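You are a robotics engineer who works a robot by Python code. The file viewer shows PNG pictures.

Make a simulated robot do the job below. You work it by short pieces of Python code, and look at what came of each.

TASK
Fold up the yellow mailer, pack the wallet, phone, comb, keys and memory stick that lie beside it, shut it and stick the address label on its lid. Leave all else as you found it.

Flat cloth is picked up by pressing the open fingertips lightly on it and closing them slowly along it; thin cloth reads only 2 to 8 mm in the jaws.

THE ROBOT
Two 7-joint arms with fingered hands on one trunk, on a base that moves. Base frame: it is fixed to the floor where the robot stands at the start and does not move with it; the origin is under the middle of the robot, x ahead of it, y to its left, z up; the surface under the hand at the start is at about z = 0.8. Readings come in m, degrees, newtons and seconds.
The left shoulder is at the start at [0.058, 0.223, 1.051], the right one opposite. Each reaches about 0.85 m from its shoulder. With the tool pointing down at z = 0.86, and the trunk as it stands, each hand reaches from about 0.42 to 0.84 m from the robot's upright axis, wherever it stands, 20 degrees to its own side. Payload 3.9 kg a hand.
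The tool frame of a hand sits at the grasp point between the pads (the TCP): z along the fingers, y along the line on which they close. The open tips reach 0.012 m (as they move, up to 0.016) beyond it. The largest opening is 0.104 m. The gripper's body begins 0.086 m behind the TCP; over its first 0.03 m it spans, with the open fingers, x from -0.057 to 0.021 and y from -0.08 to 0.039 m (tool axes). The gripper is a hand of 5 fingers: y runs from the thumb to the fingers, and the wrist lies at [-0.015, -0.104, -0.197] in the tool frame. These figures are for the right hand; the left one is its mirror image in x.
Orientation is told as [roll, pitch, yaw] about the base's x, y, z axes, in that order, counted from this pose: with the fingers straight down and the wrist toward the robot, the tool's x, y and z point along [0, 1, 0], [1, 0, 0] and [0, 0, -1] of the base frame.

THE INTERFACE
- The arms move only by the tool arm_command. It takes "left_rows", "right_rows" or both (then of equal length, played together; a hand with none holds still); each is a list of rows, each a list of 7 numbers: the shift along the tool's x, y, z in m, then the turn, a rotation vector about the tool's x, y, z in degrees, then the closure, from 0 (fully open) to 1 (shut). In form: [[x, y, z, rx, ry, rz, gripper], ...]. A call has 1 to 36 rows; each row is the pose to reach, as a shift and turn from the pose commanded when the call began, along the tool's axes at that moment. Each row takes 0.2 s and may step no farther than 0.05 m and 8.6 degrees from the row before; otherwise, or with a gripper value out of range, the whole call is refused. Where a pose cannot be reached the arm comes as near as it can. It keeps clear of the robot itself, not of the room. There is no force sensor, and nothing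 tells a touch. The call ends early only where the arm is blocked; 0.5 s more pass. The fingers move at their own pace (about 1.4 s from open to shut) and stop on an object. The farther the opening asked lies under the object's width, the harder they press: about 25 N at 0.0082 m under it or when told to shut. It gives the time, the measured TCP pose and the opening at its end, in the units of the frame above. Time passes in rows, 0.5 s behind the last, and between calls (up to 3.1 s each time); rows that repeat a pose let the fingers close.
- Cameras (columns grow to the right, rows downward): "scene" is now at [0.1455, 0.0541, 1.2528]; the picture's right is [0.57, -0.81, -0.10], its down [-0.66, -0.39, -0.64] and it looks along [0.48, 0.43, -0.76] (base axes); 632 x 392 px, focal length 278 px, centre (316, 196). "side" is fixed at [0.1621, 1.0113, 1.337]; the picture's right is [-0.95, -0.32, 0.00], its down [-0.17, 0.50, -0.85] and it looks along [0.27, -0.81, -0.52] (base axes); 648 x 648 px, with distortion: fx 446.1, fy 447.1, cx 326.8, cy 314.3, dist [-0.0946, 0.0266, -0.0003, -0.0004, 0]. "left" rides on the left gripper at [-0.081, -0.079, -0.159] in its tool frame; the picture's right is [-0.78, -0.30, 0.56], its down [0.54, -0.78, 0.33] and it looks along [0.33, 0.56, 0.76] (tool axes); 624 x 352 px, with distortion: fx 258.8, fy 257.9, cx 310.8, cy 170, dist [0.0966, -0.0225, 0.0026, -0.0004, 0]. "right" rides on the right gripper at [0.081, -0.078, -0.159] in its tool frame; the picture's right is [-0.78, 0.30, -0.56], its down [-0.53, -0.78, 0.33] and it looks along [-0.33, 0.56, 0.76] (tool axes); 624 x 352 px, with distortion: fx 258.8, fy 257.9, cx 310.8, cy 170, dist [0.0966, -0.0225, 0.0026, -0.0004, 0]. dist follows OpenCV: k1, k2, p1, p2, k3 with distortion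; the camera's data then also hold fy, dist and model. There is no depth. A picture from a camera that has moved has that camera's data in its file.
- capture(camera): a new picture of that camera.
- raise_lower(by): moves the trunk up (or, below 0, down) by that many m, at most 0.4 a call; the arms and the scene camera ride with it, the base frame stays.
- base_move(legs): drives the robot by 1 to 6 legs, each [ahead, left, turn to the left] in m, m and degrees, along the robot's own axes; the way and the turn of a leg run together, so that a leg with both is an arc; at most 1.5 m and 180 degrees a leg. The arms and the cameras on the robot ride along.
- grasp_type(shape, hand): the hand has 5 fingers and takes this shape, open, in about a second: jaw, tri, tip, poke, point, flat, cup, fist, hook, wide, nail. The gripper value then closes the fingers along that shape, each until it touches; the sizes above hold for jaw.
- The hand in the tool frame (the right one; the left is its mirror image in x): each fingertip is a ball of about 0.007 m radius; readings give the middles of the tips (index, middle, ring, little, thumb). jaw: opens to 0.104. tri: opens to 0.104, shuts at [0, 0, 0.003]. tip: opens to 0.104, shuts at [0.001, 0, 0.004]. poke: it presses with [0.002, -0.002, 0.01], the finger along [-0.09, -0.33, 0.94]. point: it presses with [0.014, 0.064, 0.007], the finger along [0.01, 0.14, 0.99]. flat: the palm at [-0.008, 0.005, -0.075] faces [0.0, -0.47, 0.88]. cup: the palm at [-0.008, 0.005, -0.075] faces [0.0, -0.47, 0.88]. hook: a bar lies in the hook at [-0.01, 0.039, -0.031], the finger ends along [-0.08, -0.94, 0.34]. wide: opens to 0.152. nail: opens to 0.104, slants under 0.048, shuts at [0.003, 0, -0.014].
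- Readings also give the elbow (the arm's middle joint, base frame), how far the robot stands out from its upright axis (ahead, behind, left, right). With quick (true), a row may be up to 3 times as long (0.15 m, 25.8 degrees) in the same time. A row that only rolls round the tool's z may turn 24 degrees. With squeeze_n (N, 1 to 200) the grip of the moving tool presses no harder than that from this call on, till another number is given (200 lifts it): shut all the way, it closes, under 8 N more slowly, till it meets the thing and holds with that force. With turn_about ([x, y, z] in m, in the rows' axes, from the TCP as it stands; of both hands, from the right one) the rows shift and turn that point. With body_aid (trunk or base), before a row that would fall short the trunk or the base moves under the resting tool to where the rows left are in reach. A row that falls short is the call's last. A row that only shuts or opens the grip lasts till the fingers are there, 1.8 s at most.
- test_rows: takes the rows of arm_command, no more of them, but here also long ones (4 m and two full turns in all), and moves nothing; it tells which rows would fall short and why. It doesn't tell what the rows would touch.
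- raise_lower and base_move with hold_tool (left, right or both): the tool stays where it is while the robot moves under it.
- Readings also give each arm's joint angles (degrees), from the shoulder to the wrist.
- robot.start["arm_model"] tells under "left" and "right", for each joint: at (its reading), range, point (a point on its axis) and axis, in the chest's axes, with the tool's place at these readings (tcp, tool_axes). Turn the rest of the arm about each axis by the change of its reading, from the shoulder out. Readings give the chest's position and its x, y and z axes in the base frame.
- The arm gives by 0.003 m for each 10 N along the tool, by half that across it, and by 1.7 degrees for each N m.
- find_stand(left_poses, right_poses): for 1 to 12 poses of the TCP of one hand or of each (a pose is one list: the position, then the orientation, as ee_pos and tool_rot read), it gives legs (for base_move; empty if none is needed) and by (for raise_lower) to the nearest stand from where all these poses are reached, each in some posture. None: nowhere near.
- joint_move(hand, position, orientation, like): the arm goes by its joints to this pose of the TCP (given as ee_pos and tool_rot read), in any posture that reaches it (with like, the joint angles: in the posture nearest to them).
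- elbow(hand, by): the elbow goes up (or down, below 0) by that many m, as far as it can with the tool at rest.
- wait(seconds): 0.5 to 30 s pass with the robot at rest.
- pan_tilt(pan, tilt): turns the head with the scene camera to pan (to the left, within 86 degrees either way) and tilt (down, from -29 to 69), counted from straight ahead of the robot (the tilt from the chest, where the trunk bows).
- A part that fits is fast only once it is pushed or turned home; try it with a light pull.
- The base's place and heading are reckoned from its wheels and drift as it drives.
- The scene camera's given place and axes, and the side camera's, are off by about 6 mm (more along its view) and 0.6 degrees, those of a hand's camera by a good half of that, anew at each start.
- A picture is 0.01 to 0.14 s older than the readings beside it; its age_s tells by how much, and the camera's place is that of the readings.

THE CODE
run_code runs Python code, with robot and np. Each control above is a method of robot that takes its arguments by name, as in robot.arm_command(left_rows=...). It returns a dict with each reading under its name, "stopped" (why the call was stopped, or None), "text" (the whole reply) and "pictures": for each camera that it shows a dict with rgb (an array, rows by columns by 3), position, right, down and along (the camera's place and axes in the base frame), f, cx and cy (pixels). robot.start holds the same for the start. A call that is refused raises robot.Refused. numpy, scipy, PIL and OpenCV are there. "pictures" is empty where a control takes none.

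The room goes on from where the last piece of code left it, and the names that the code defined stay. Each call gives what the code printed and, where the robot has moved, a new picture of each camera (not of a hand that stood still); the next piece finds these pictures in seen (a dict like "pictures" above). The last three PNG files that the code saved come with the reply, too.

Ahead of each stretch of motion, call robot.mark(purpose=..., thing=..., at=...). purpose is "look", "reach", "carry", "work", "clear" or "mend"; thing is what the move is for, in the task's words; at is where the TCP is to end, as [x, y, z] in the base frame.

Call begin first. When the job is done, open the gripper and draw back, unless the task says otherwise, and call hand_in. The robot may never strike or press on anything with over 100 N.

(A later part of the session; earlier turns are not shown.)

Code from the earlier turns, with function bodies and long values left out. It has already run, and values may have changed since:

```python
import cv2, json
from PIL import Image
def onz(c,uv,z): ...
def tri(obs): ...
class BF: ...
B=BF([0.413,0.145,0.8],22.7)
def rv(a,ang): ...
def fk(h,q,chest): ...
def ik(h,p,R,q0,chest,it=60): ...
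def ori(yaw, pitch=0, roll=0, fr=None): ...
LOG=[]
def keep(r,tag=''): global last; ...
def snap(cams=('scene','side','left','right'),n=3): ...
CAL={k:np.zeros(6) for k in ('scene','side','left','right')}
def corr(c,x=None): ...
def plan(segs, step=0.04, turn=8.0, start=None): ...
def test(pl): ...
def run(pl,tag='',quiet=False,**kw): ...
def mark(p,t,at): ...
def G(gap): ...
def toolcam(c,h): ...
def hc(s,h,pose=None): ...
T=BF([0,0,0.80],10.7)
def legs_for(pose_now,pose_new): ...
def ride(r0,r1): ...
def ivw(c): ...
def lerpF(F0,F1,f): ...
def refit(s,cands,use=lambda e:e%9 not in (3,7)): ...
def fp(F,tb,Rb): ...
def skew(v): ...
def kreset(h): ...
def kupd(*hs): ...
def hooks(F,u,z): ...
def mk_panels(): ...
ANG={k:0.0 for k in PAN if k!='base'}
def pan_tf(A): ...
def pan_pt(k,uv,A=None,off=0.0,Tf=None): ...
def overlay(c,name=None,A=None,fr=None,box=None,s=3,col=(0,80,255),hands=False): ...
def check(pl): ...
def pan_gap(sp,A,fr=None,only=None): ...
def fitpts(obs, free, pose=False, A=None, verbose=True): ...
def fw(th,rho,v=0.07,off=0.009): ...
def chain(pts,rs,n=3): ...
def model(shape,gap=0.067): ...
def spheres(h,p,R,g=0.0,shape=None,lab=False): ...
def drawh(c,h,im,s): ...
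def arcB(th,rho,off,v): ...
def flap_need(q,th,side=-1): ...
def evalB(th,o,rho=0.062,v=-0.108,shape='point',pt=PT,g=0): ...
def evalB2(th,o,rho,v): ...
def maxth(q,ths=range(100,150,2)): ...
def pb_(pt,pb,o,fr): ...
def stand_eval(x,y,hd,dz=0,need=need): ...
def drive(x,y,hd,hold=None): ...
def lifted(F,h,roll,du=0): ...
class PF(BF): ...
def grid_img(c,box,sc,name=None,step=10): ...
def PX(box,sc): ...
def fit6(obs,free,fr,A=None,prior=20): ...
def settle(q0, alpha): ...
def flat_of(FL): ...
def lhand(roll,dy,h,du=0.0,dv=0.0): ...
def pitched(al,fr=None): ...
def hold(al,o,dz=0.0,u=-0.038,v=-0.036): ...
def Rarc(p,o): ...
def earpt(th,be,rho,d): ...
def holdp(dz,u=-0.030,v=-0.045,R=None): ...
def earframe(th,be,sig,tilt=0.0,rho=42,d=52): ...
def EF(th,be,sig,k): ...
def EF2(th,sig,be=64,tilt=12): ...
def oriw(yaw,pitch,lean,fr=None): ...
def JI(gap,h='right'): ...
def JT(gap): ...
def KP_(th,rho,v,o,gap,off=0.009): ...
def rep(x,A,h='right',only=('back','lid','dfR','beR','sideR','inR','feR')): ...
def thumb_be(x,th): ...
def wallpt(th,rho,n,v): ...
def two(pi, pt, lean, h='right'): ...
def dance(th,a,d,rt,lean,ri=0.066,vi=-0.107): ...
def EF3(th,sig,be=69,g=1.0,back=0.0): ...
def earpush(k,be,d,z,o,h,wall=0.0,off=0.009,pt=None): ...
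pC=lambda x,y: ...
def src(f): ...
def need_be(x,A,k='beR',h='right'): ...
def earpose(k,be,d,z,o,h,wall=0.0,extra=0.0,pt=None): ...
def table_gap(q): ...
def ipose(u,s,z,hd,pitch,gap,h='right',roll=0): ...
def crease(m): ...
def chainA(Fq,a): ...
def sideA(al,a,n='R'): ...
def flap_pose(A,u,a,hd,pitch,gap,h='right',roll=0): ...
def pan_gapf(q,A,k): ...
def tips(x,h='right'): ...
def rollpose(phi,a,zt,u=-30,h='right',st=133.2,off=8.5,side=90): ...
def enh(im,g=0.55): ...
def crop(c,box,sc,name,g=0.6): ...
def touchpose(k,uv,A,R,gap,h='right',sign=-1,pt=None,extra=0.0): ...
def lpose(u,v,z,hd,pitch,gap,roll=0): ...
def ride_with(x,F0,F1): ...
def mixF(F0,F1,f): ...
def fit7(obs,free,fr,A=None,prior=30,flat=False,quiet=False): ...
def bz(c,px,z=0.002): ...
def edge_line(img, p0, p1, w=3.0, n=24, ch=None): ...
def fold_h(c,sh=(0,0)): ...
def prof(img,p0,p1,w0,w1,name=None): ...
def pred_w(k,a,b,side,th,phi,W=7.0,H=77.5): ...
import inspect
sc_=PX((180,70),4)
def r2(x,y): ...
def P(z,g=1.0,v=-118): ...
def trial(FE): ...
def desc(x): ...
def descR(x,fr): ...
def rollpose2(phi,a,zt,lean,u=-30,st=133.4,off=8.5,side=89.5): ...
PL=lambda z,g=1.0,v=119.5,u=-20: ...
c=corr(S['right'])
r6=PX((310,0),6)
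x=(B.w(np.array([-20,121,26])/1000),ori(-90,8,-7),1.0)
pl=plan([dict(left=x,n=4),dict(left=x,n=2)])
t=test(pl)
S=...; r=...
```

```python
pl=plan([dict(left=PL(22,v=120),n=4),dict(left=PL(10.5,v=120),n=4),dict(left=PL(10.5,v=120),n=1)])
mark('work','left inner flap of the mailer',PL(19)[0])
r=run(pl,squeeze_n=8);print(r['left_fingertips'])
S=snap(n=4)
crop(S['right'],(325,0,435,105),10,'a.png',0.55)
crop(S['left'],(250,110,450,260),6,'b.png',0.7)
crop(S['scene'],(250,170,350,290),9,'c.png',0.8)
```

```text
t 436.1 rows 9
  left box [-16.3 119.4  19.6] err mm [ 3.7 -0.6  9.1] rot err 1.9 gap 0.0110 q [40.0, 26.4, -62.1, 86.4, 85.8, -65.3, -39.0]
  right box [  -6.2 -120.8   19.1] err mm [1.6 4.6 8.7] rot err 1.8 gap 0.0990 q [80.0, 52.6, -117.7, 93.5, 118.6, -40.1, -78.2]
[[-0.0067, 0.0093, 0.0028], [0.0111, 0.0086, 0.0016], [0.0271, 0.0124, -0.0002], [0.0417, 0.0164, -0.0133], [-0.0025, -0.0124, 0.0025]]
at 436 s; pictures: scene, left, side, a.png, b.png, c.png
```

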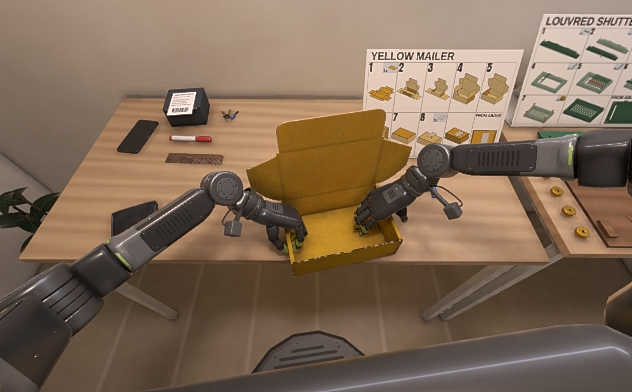

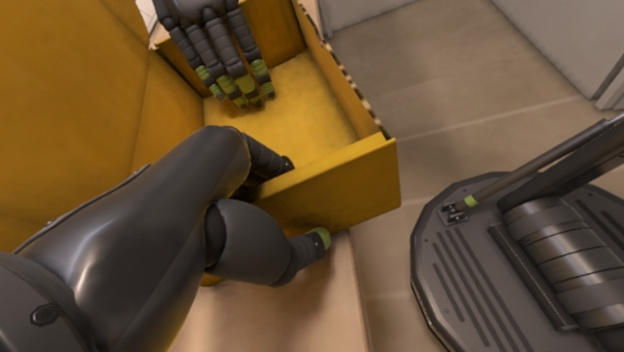

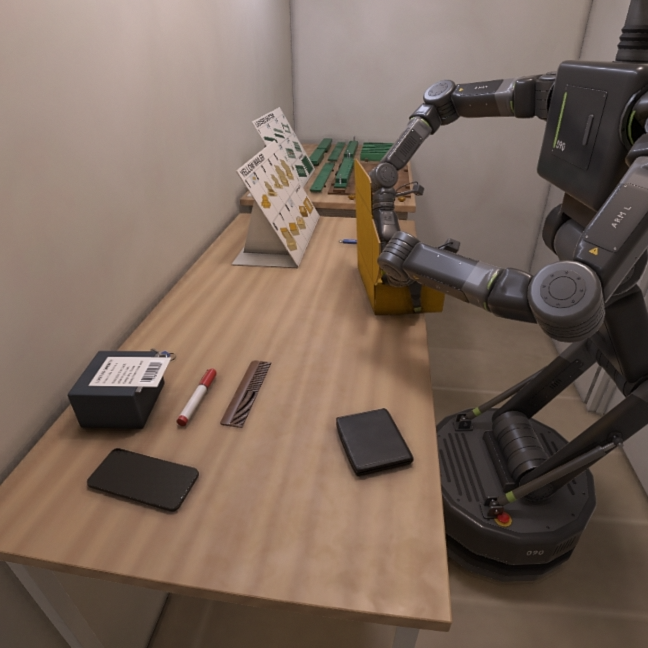

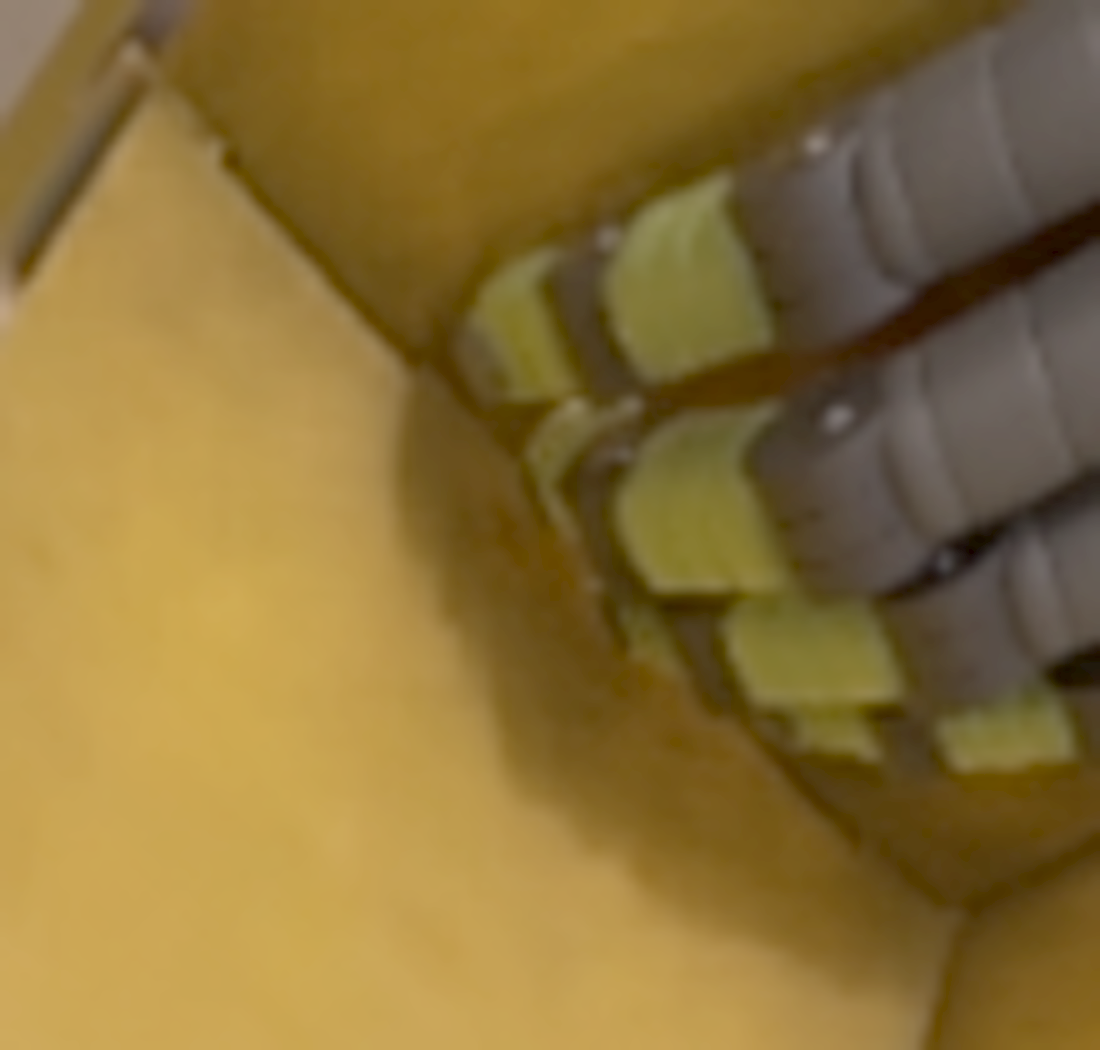

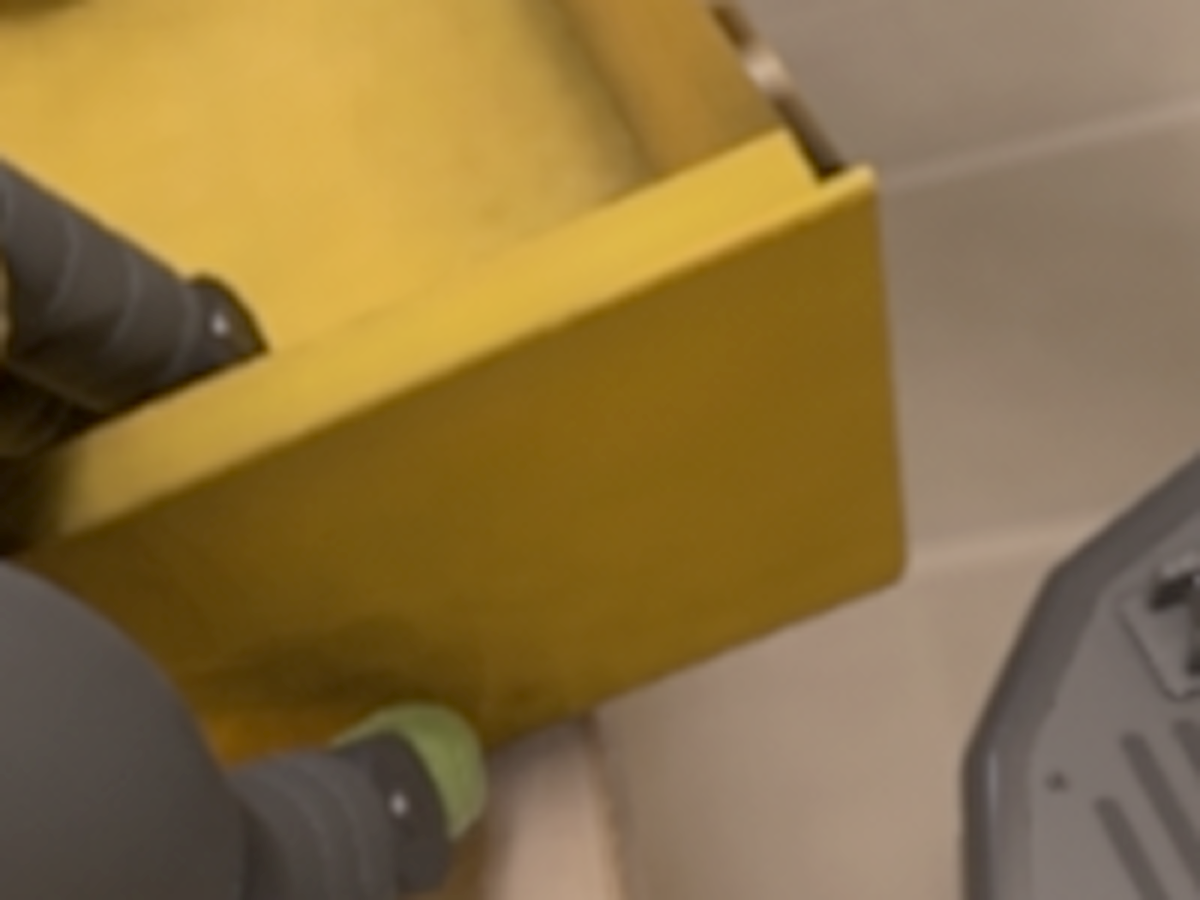

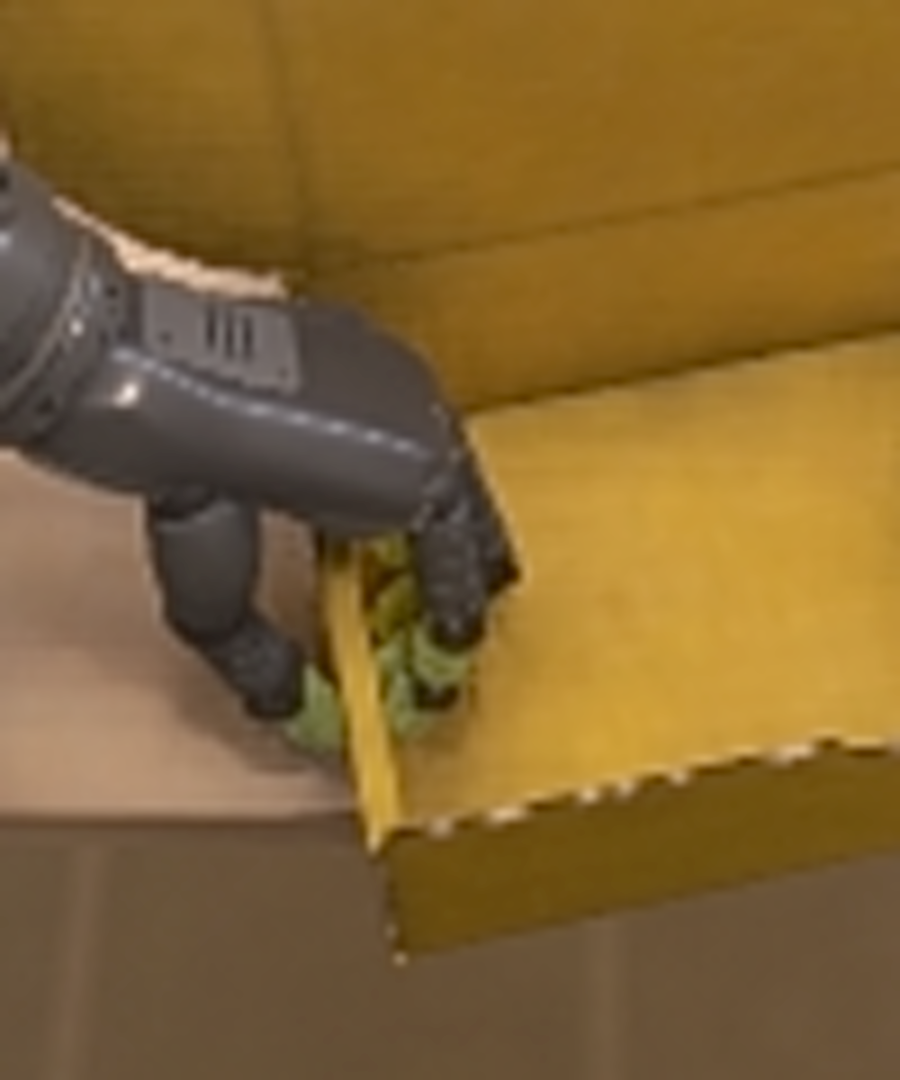

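```python
S=snap(('scene','side'),8)
crop(S['side'],(55,335,295,525),5,'a.png',0.75)
crop(S['scene'],(100,75,260,185),8,'b.png',0.8)
crop(S['side'],(400,150,648,600),3,'c.png',0.55)
print(robot.start['text'][:1500])
```

```text
t: 0.0
left_ee_pos: [0.3212, 0.4629, 1.0477]
left_tool_rot: [0.0, 0.1, 0.0]
left_finger_gap: 0.1036
left_shape: jaw
left_fingertips: [[-0.0068, 0.0582, 0.003], [0.0107, 0.0586, 0.0036], [0.0275, 0.0597, 0.0001], [0.0435, 0.0566, -0.0196], [-0.0001, -0.0596, 0.0016]]
left_joint angles: [10.1, 76.4, 57.3, 118.7, 89.7, -112.6, 18.5]
left_elbow: [0.069, 0.5448, 0.9888]
right_ee_pos: [0.4334, 0.0534, 1.0101]
right_tool_rot: [-0.2, 0.1, 0.0]
right_finger_gap: 0.1036
right_shape: jaw
right_fingertips: [[0.0066, 0.0571, 0.003], [-0.0109, 0.0599, 0.0037], [-0.0278, 0.059, 0.0], [-0.0432, 0.0567, -0.0194], [0.0004, -0.0588, 0.002]]
right_joint angles: [113.7, 8.9, -73.9, 107.2, -108.8, 107.6, -87.8]
right_elbow: [0.3731, -0.2528, 1.1375]
trunk travel left (down, up): [-0.175, 0.216]
robot x, y, heading: [-0.0015, 0.0011, -0.2]
stands out: [0.51, 0.424, 0.613, 0.316]
chest position: [0.0187, 0.0029, 1.0571]
chest axes: [[0.9859, -0.0004, -0.1675], [0.0, 1.0, -0.0023], [0.1675, 0.0023, 0.9859]]
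head pan, tilt: [35.5, 41.9]
at 436 s; pictures: a.png, b.png, c.png
```

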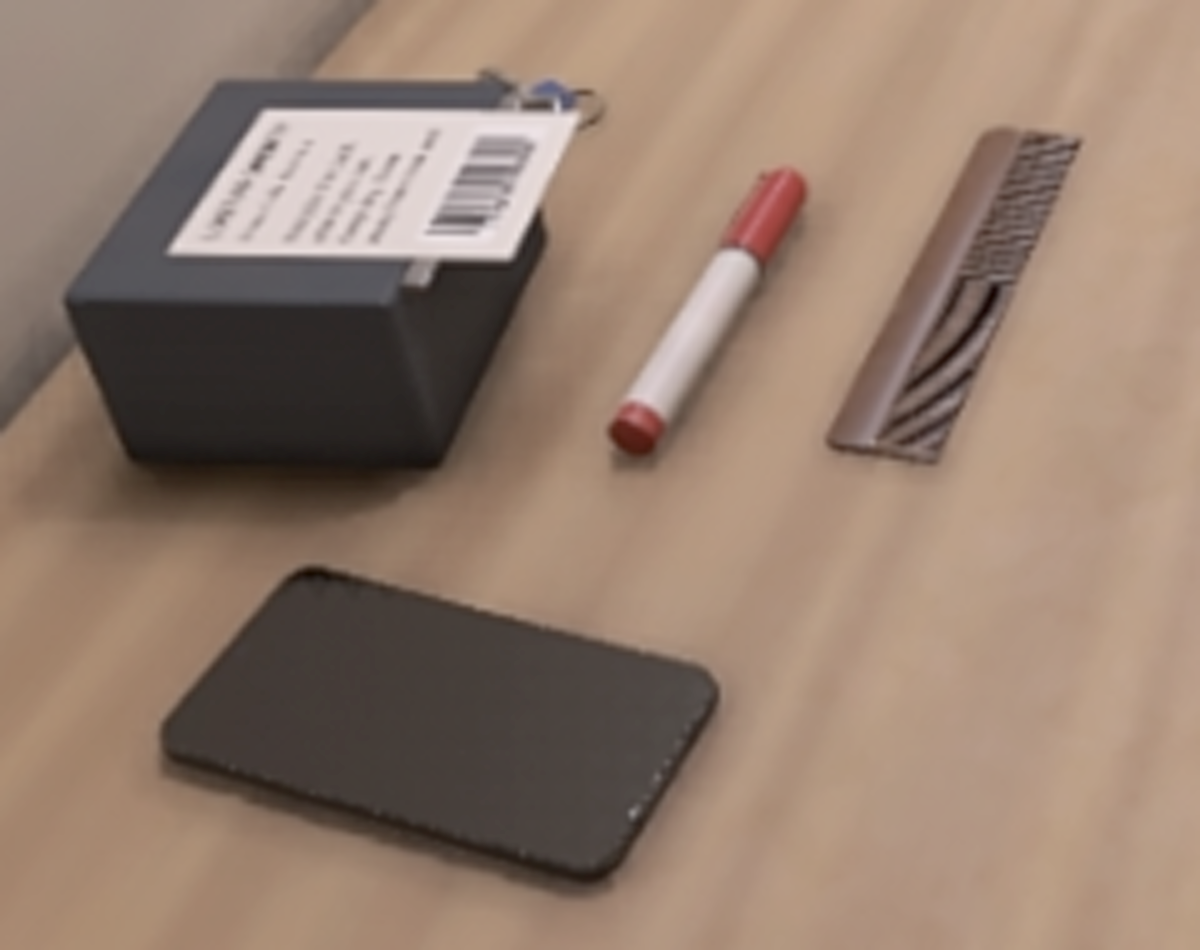

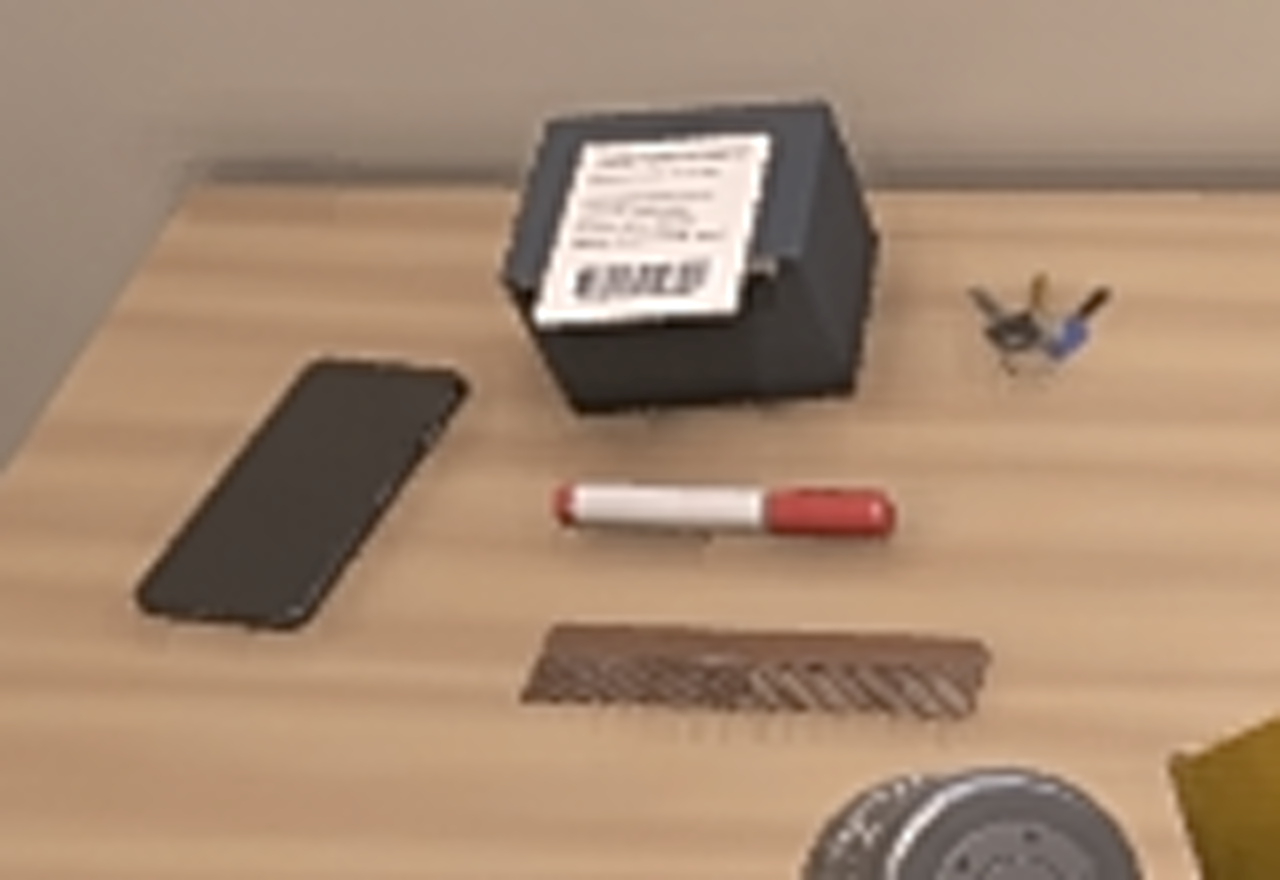

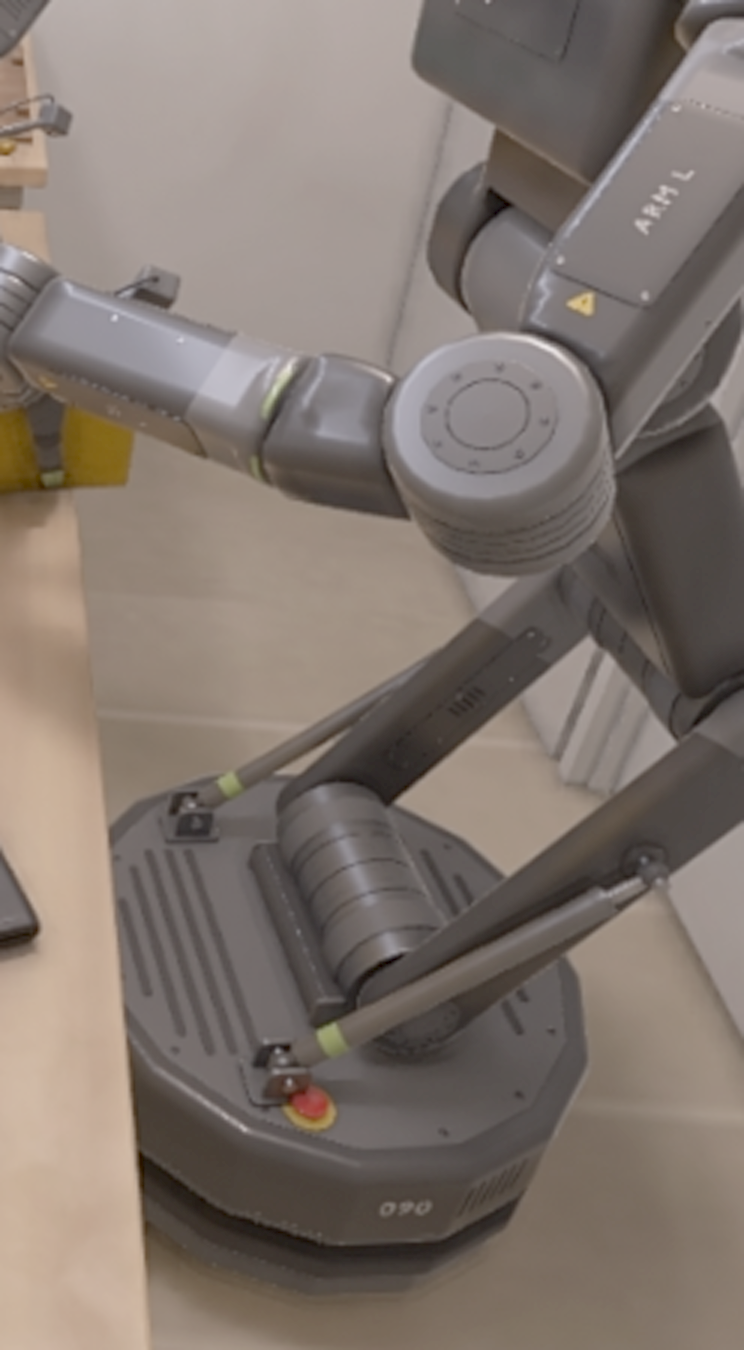

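```python
s5=PX((55,335),5);c8=PX((100,75),8)
cs,cd=corr(S['scene']),corr(S['side'])
def TT(p): return np.round(T.b(np.array(p).reshape(-1,3))*1000,1)
pairs={'lab FL':((535,323),(515,261)),'lab FR':((737,314),(579,111)),'lab BR':((771,135),(262,109)),'lab BL':((584,142),(166,254)),
'disp top BL':((548,122),(67,298)),'disp top BR':((828,102),(218,83)),'disp top FL':((503,278),(394,302)),'disp bot FL':((578,412),(442,466)),'disp bot FR':((855,392),(548,235)),
'phone BL':((315,358),(155,752)),'phone BR':((478,372),(300,560)),'phone FR':((298,628),(728,675)),'phone FL':((125,608),(600,882)),
'comb BL':((553,622),(827,442)),'comb FL':((521,701),(937,461)),'comb FR':((972,718),(1083,138)),'comb BR':((993,642),(987,127)),
'key blue':((1068,340),(552,95)),'ring':((1030,374),(604,108)),'marker L':((560,505),(635,428)),'marker R':((897,515),(790,172))}
for k,(a_,b_) in pairs.items():
    res=tri([(cs,c8(*a_)),(cd,s5(*b_))]) if 'obs' in inspect.getsource(tri) else None
    print(k,res if res is None else (TT(res[0]) if isinstance(res,tuple) else TT(res)),res[1] if isinstance(res,tuple) else '')
```

```text
lab FL [[703.3 462.1  71. ]] [0.0036, 0.0036]
lab FR [[714.6 385.6  70.1]] [0.001, 0.001]
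lab BR [[829.7 401.3  70.3]] [0.0023, 0.0023]
lab BL [[819.7 477.7  71.2]] [0.0041, 0.0041]
disp top BL [[840.7 500.8  68. ]] [0.0027, 0.0027]
disp top BR [[858.6 385.1  66.7]] [0.0025, 0.0025]
disp top FL [[733.6 485.2  69.1]] [0.0033, 0.0033]
disp bot FL [[734.9 485.9  -2.1]] [0.0042, 0.0042]
disp bot FR [[750.2 370.3  -1.7]] [0.0029, 0.0029]
phone BL [[764.2 608.3   0.5]] [0.0052, 0.0052]
phone BR [[757.8 534.7   0.9]] [0.0035, 0.0035]
phone FR [[605.2 555.2   2.1]] [0.0031, 0.0031]
phone FL [[614.6 627.4   2.2]] [0.0037, 0.0037]
comb BL [[609.7 456.9   0.5]] [0.0038, 0.0038]
comb FL [[571.  458.1  -1.6]] [0.0031, 0.0031]
comb FR [[565.1 282.6  -1.9]] [0.0021, 0.0021]
comb BR [[604.4 282.   -1.4]] [0.0022, 0.0022]
key blue [[788.8 285.5  -3.8]] [0.0023, 0.0023]
ring [[760.4 295.9   0.7]] [0.0024, 0.0024]
marker L [[670.  469.1   7.9]] [0.0023, 0.0023]
marker R [[666.9 331.1   6.9]] [0.002, 0.002]
at 436 s; pictures: none, as the robot has not moved
```

```python
def Tw(u,v,z=0): return T.w(np.array([u,v,z])/1000)
def oT(hd,p=0,r=0): return ori(hd,p,r,T)
Tyaw=np.degrees(np.arctan2(T.R[1,0],T.R[0,0]))
c4=corr(S['scene'])
print('stick',TT(onz(c4,sc_(1005,449),0.804)),TT(onz(c4,sc_(1022,511),0.804)))
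def needs(Bx):
    o=lambda *a:ori(*a,fr=Bx) if len(a)==3 else ori(*a,0,fr=Bx)
    w=lambda *p:Bx.w(np.array(p)/1000)
    return {'wallet':('left',Tw(356,471,10),oT(23)),'phone-':('left',Tw(685,581,10),oT(-97.6)),'phone+':('left',Tw(685,581,10),oT(82.4)),'comb':('left',Tw(587,370,5),oT(-2)),'keys':('left',Tw(785,300,8),oT(-10,5)),
    'label':('left',Tw(722,426,70),oT(8,60)),'put':('left',w(0,10,15),o(0,0)),'over':('left',w(-10,10,130),o(0,0)),'flapL0':('left',w(105,185,150),o(-88,45)),'flapL9':('left',w(30,130,150),o(-55,40)),'block':('left',w(100,60,30),o(-95,40)),
    'stick':('right',Tw(465,-342,5),oT(-90)),'tuck0':('right',w(98,-20,285),o(10,0)),'tuck1':('right',w(40,-20,215),o(10,85)),'flapR0':('right',w(105,-185,150),o(88,45)),'cup':('right',w(-45,-10,130),o(10,25))}
def ev(bu,bv,hd,box,dz=0):
    p=Tw(bu,bv);Bx=BF(Tw(box[0],box[1]),Tyaw+box[2]);Rz=rv([0,0,1],hd+Tyaw);ch=(np.array([p[0],p[1],1.2495+dz])+Rz@[-0.0285,0,0],Rz);o=[]
    for k,(h,pp,R) in needs(Bx).items():
        best=None
        for q0 in ([25,30,-45,90,50,-60,-20],[40,30,-60,90,120,-60,-80],[40,40,-70,90,0,-60,30]):
            q,e,m,pts=ik(h,pp,R,q0,ch,70);sc=(e<0.002,m)
            if best is None or sc>best[0]: best=(sc,q,e)
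        o.append('%s%s m%d q4=%d'%(k,'!%d'%(best[2]*1000) if best[2]>0.002 else '',best[0][1],best[1][3]))
    print((bu,bv,hd,box),' | '.join(o),'\n')
for bu,bv,hd in ((90,270,-30),(100,250,-20),(110,300,-35)):
    c_,s_=np.cos(np.radians(hd)),np.sin(np.radians(hd))
    ev(bu,bv,hd,(round(bu+390*c_+20*s_),round(bv+390*s_-20*c_),hd))
```

```text
stick [[ 500.  -346.1    3.5]] [[ 444.8 -345.2    3.5]]
(90, 270, -30, (418, 58, -30)) wallet m2 q4=141 | phone- m37 q4=41 | phone+ m13 q4=79 | comb m29 q4=114 | keys m63 q4=70 | label m41 q4=90 | put m28 q4=103 | over m8 q4=117 | flapL0 m36 q4=59 | flapL9 m30 q4=113 | block m32 q4=34 | stick m36 q4=38 | tuck0 m21 q4=106 | tuck1 m38 q4=105 | flapR0 m36 q4=54 | cup m10 q4=133 

(100, 250, -20, (460, 98, -20)) wallet m3 q4=140 | phone- m21 q4=23 | phone+ m16 q4=72 | comb m33 q4=110 | keys m53 q4=62 | label m51 q4=85 | put m28 q4=103 | over m8 q4=117 | flapL0 m36 q4=59 | flapL9 m30 q4=113 | block m32 q4=34 | stick m33 q4=63 | tuck0 m21 q4=106 | tuck1 m38 q4=105 | flapR0 m36 q4=54 | cup m10 q4=133 

(110, 300, -35, (418, 60, -35)) wallet m2 q4=141 | phone- m44 q4=59 | phone+ m8 q4=89 | comb m24 q4=119 | keys m60 q4=78 | label m32 q4=95 | put m28 q4=103 | over m8 q4=117 | flapL0 m36 q4=59 | flapL9 m30 q4=113 | block m32 q4=34 | stick m18 q4=20 | tuck0 m21 q4=106 | tuck1 m37 q4=106 | flapR0 m36 q4=54 | cup m10 q4=133
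at 436 s; pictures: none, as the robot has not moved
```

```python
def ev2(bu,bv,hd,L):
    p=Tw(bu,bv);Rz=rv([0,0,1],hd+Tyaw);ch=(np.array([p[0],p[1],1.2495])+Rz@[-0.0285,0,0],Rz)
    print((bu,bv,hd),'shoulder',TT(fk('left',[0]*7,ch)[2][1]))
    for k,(h,pp,R) in L.items():
        o=[]
        for q0 in ([25,30,-45,90,50,-60,-20],[40,30,-60,90,120,-60,-80],[40,40,-70,90,0,-60,30],[60,60,-100,110,130,-30,-60]):
            q,e,m,pts=ik(h,pp,R,q0,ch,90);o.append((e<0.002,round(m),np.round(q).tolist(),TT(pts[3]).tolist()))
        print('  ',k,max(o))
L={'w23':('left',Tw(356,471,10),oT(23)),'w23up':('left',Tw(356,471,110),oT(23)),'w-157':('left',Tw(356,471,10),oT(-157)),'w-157up':('left',Tw(356,471,110),oT(-157)),'ph-':('left',Tw(685,581,10),oT(-97.6)),'ph+':('left',Tw(685,581,10),oT(82.4)),'keys':('left',Tw(785,300,8),oT(-10,5))}
for st in ((90,270,-30),(70,220,-25),(60,190,-15)): ev2(*st,L)
```

```text
(90, 270, -30) shoulder [[209.2 455.9 450. ]]
   w23 (np.True_, 3, [-24.0, 63.0, -51.0, 141.0, -19.0, -98.0, 125.0], [[302.5, 729.9, 295.2]])
   w23up (np.False_, 1, [-20.0, 78.0, -51.0, 143.0, -10.0, -111.0, 130.0], [[353.3, 739.2, 367.7]])
   w-157 (np.True_, 24, [45.0, 84.0, -97.0, 120.0, 102.0, -52.0, -108.0], [[404.0, 717.1, 409.5]])
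   w-157up (np.True_, 11, [55.0, 95.0, -91.0, 133.0, 108.0, -64.0, -103.0], [[365.2, 744.7, 456.7]])
   ph- (np.True_, 37, [31.0, 63.0, -41.0, 41.0, 117.0, -78.0, -110.0], [[434.1, 657.7, 321.6]])
   ph+ (np.True_, 13, [14.0, 46.0, -11.0, 80.0, 12.0, -102.0, 110.0], [[389.0, 620.4, 229.9]])
   keys (np.True_, 64, [38.0, 41.0, -48.0, 70.0, 22.0, -50.0, 53.0], [[458.9, 546.2, 256.9]])
(70, 220, -25) shoulder [[172.6 415.6 450. ]]
   w23 (np.True_, 5, [-20.0, 75.0, -53.0, 139.0, -13.0, -87.0, 129.0], [[284.2, 708.4, 352.2]])
   w23up (np.False_, 1, [33.0, 95.0, -99.0, 143.0, 163.0, 92.0, -50.0], [[303.8, 716.4, 457.8]])
   w-157 (np.True_, 31, [48.0, 84.0, -95.0, 113.0, 107.0, -60.0, -119.0], [[345.9, 691.7, 411.5]])
   w-157up (np.True_, 20, [56.0, 95.0, -89.0, 124.0, 111.0, -72.0, -113.0], [[306.7, 715.2, 454.7]])
   ph- (np.False_, 18, [45.0, 50.0, -20.0, 20.0, 84.0, -92.0, -119.0], [[426.1, 571.1, 310.9]])
   ph+ (np.True_, 20, [24.0, 45.0, -17.0, 68.0, 12.0, -95.0, 103.0], [[370.2, 573.7, 240.9]])
   keys (np.True_, 59, [43.0, 38.0, -51.0, 61.0, 29.0, -44.0, 43.0], [[428.3, 507.2, 265.7]])
(60, 190, -15) shoulder [[127.1 400.4 450. ]]
   w23 (np.True_, 9, [-11.0, 75.0, -51.0, 135.0, -7.0, -78.0, 116.0], [[202.1, 704.8, 352.6]])
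   w23up (np.False_, 1, [145.0, 146.0, -146.0, 143.0, 163.0, 103.0, -138.0], [[44.5, 622.3, 222.5]])
   w-157 (np.True_, 40, [56.0, 74.0, -96.0, 104.0, 107.0, -71.0, -123.0], [[292.8, 676.9, 387.7]])
   w-157up (np.True_, 29, [60.0, 83.0, -86.0, 115.0, 111.0, -83.0, -116.0], [[261.9, 698.4, 422.2]])
   ph- (np.False_, 20, [53.0, 43.0, -25.0, 22.0, 78.0, -93.0, -118.0], [[383.3, 555.2, 315.2]])
   ph+ (np.True_, 30, [41.0, 10.0, 29.0, 50.0, 134.0, 78.0, -108.0], [[361.6, 409.9, 220.4]])
   keys (np.True_, 41, [55.0, 26.0, -61.0, 43.0, 40.0, -36.0, 30.0], [[404.6, 456.5, 283.9]])
at 436 s; pictures: none, as the robot has not moved
```

```python
bx,by,bh=last['robot x, y, heading']
RBf=BF([bx,by,T.c[2]],bh)
Bnew=BF(RBf.w([0.395,-0.02,0]),bh)
R1=ipose(-14,70,60,90,-5,96);R2=ipose(-22,78,108,88,-2,90);R3=(B.w(np.array([-55,-200,135])/1000),ori(60,0,0),G(0.07))
Lup=PL(28,v=120);Lnew=(Bnew.w(np.array([-20,120,28])/1000),ori(-90,3,-20,Bnew),1.0)
pl=plan([dict(right=R1,n=2),dict(right=R2,left=Lup,n=3),dict(right=R3,left=Lnew,n=6)])
Ar=dict(ANG,sideL=90,stripL=90,inL=90)
for x in pl['right']: print(rep(x,Ar,only=('dfR','sideR','stripR','inR','front')))
check(pl);t=test(pl)
if 'short' not in t['text']:
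    mark('carry','yellow mailer',Lnew[0])
    run(pl,squeeze_n=20)
    S=snap()
    crop(S['scene'],(140,70,480,350),3,'a.png',0.8)
```

```text
low 22 fing | front 53in dfR 37fl sideR 28th stripR 28th inR 29pa
low 52 fing | front 56in dfR 41fl sideR 44th stripR 40fi inR 39fi
low 68 fing | front 54in dfR 46pa sideR 43fi stripR 36fi inR 36fi
low 84 fing | front 53in dfR 50pa sideR 41fi stripR 35fi inR 35fi
low 100 fing | front 56in dfR 55pa sideR 45fi stripR 40fi inR 40fi
low 104 fing | front 56in dfR 58fi sideR 36fi stripR 32fi inR 32fi
low 108 fing | front 57in dfR 59fi sideR 31fi stripR 29fi inR 29fi
low 112 fing | front 57in dfR 58fi sideR 32fi stripR 32fi inR 32fi
low 116 fing | front 58in dfR 58fi sideR 37in stripR 37in inR 39in
low 120 fing | front 62in dfR 59fi sideR 45in stripR 45in inR 48in
low 124 fing | front 69in dfR 63fi sideR 56in stripR 56in inR 60in
min hand gap 0.138 at row 0
TEST 11 every row is in reach
left fingertips at the last pose, as now bent (base frame): [[0.256, 0.183, 0.83], [0.271, 0.188, 0.825], [0.287, 0.19, 0.821], [0.306, 0.192, 0.829], [0.253, 0.204, 0.827]]
right fingertips at the last pose, as now bent (base frame): [[0.359, -0.146, 0.933], [0.376, -0.148, 0.932], [0.393, -0.15, 0.936], [0.407, -0.153, 0.954], [0.352, -0.261, 0.934]]
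t 439.4 rows 11
  left box [ 14.8 203.7  30. ] err mm [0.4 0.5 2. ] rot err 0.5 gap 0.0087 q [41.9, 32.7, -57.8, 80.6, 95.1, -75.6, -53.1]
  right box [ -56.2 -199.4  135.3] err mm [-1.2  0.6  0.3] rot err 0.1 gap 0.0732 q [95.0, 84.3, -117.9, 115.8, 109.0, -40.3, -49.3]
at 439 s; pictures: scene, right, left, side, a.png
```

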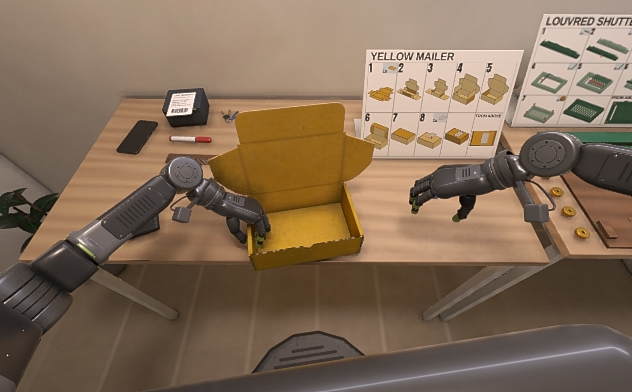

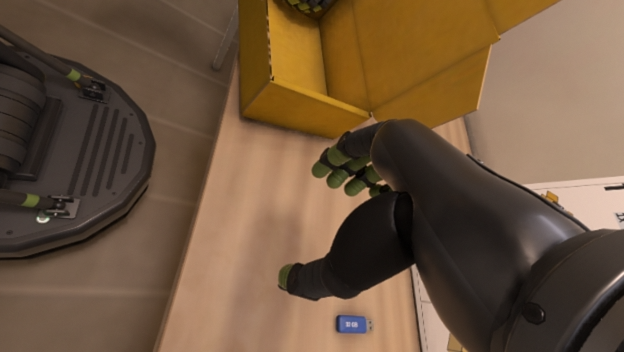

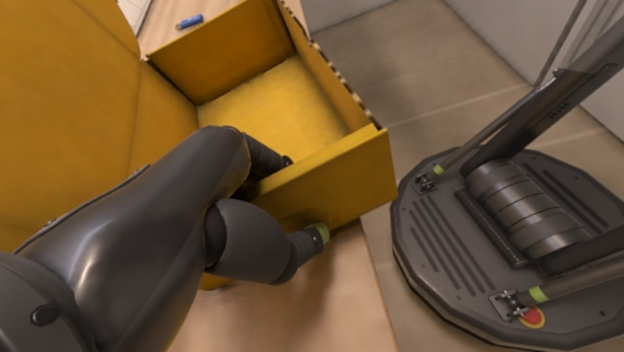

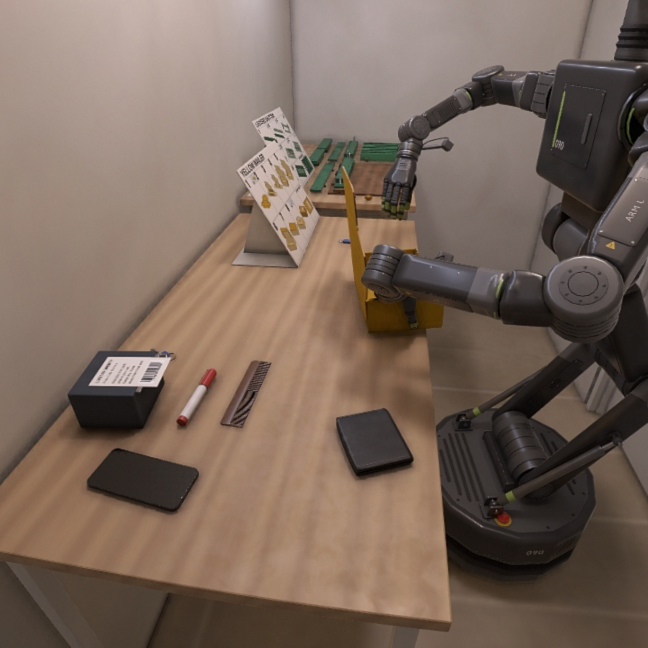

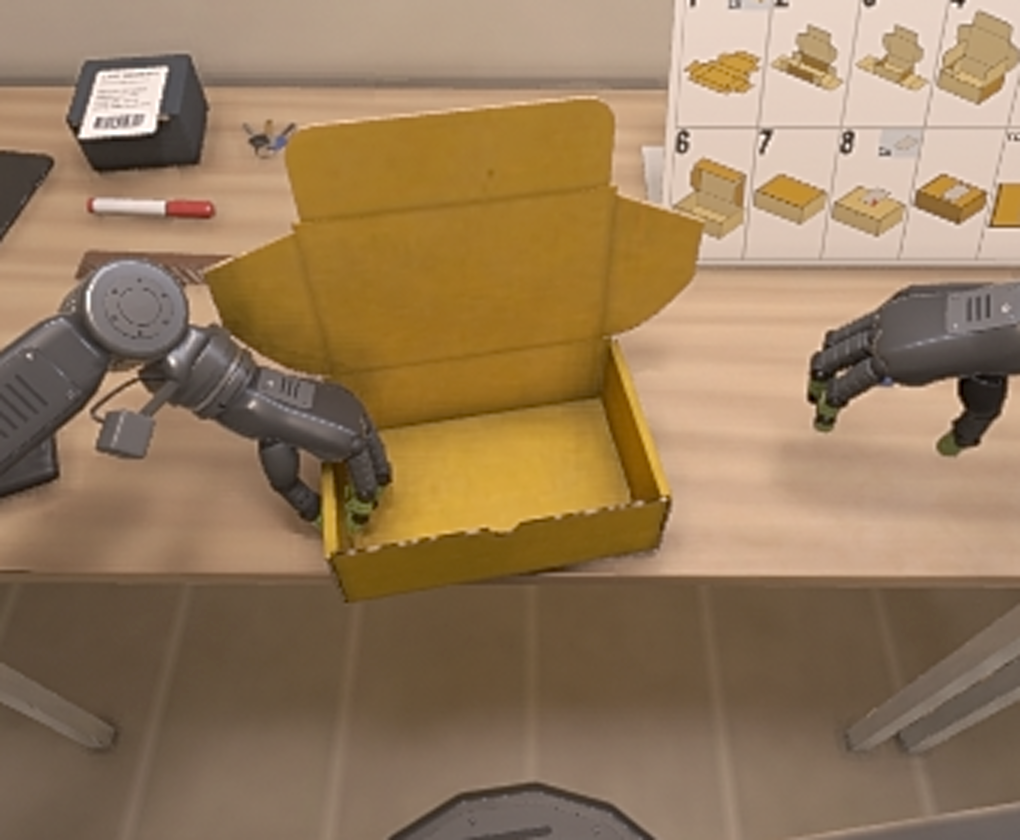

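```python
S_stick=snap(('right','scene'),5)
crop(S_stick['right'],(320,300,390,345),12,'a.png',0.8)
crop(S_stick['scene'],(355,50,525,160),7,'b.png',0.9)
p=Tw(90,268);Bfin=BF(BF([p[0],p[1],T.c[2]],Tyaw-29).w([0.395,-0.02,0]),Tyaw-29)
print(TT(Bfin.c),legs_for(last['robot x, y, heading'],[p[0],p[1],Tyaw-29]))
mark('carry','yellow mailer',Bfin.w([-0.02,0.12,0.03]))
r=drive(p[0],p[1],Tyaw-29)
S=snap()
```

```text
[[425.8  59.    0. ]] [[0.10504635974264637, 0.30710011074113885, -37.0]]
stopped None [0.0376, 0.284, -17.3] 441.8
  left box [193.5 203.   29.1] err mm [0. 0. 0.] rot err 0.0 gap 0.0082 q [41.9, 32.7, -57.9, 80.6, 95.1, -75.6, -53.0]
  right box [-102.7  -81.8  135. ] err mm [0. 0. 0.] rot err 0.0 gap 0.0732 q [94.9, 84.2, -117.9, 115.7, 109.1, -40.4, -49.6]
at 442 s; pictures: scene, right, left, side, a.png, b.png
```

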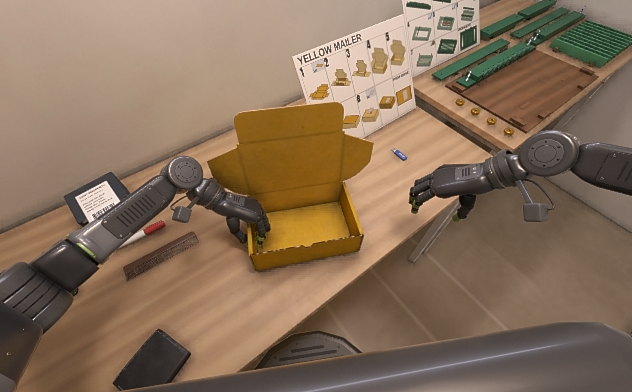

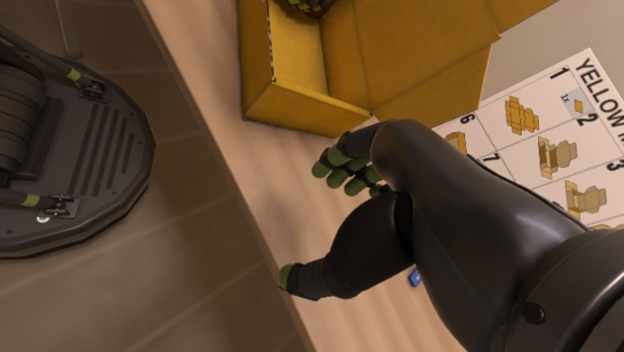

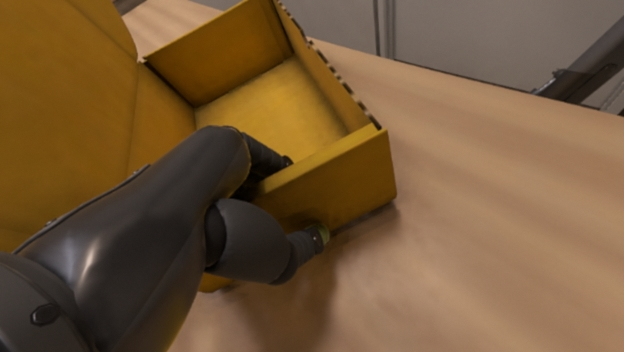

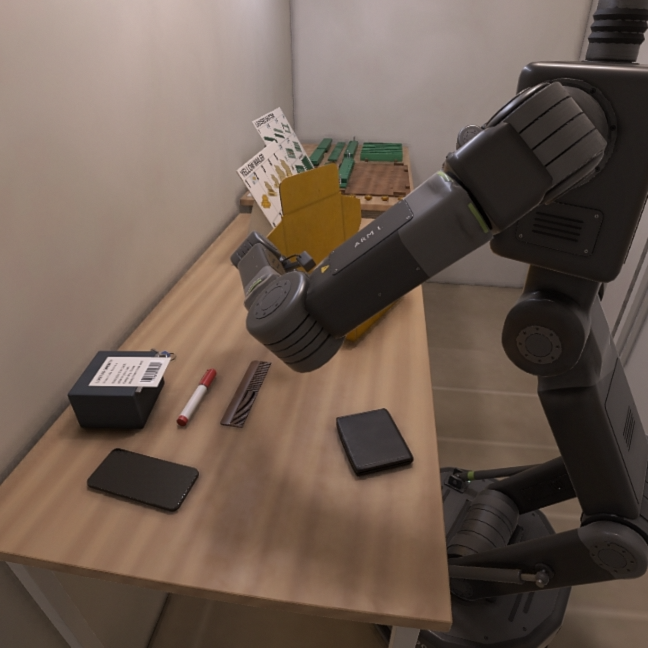

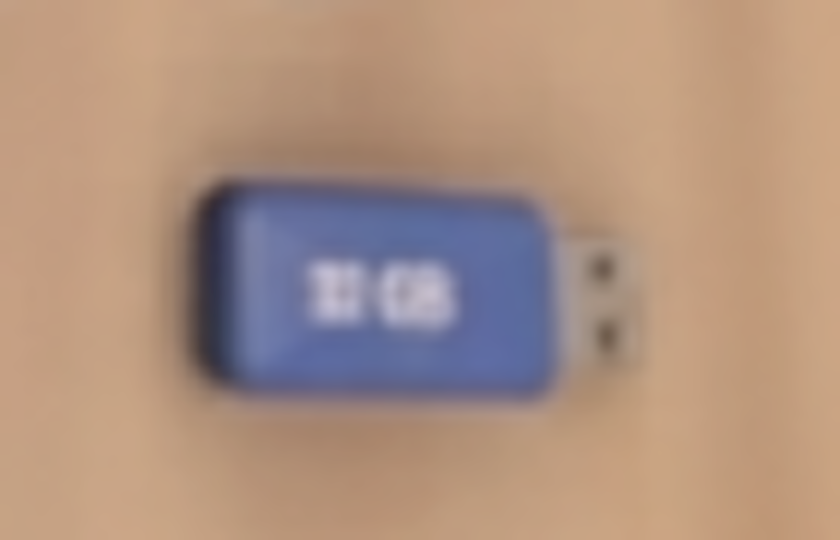

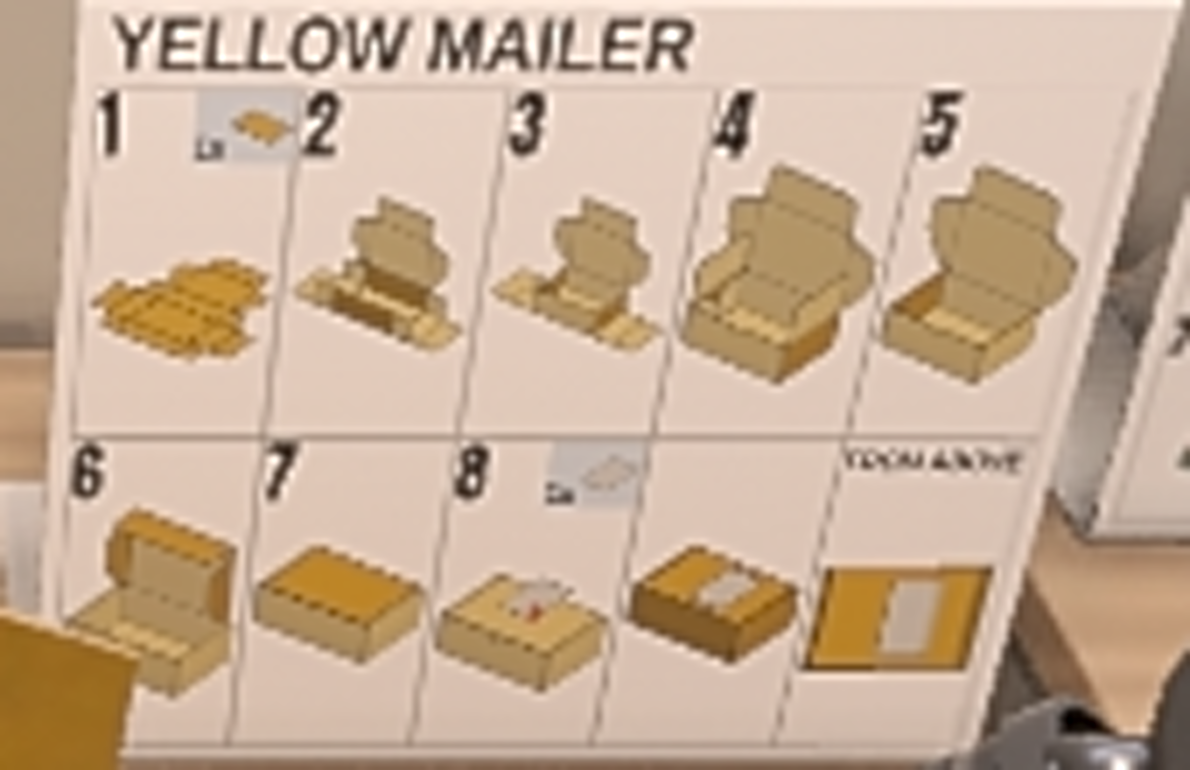

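```python
print(CAL)
S=snap(n=5)
crop(S['scene'],(180,70,480,350),4,'a.png',0.8)
crop(S['scene'],(40,160,240,392),5,'b.png',0.8)
im=np.vstack([cv2.resize(enh(S[k]['rgb'],0.7),None,fx=2,fy=2,interpolation=cv2.INTER_CUBIC) for k in ('left','right')])
Image.fromarray(im).save('c.png')
```

```text
{'scene': array([ 0.0021,  0.002 , -0.0004,  0.0024,  0.0007, -0.003 ]), 'side': array([-0.0075, -0.0047,  0.0071, -0.0004, -0.0025, -0.0031]), 'left': array([ 0.0024, -0.004 ,  0.0056,  0.0029, -0.0021,  0.0033]), 'right': array([-0.0005,  0.0007,  0.0002, -0.0001, -0.0054, -0.0012])}
at 442 s; pictures: a.png, b.png, c.png
```

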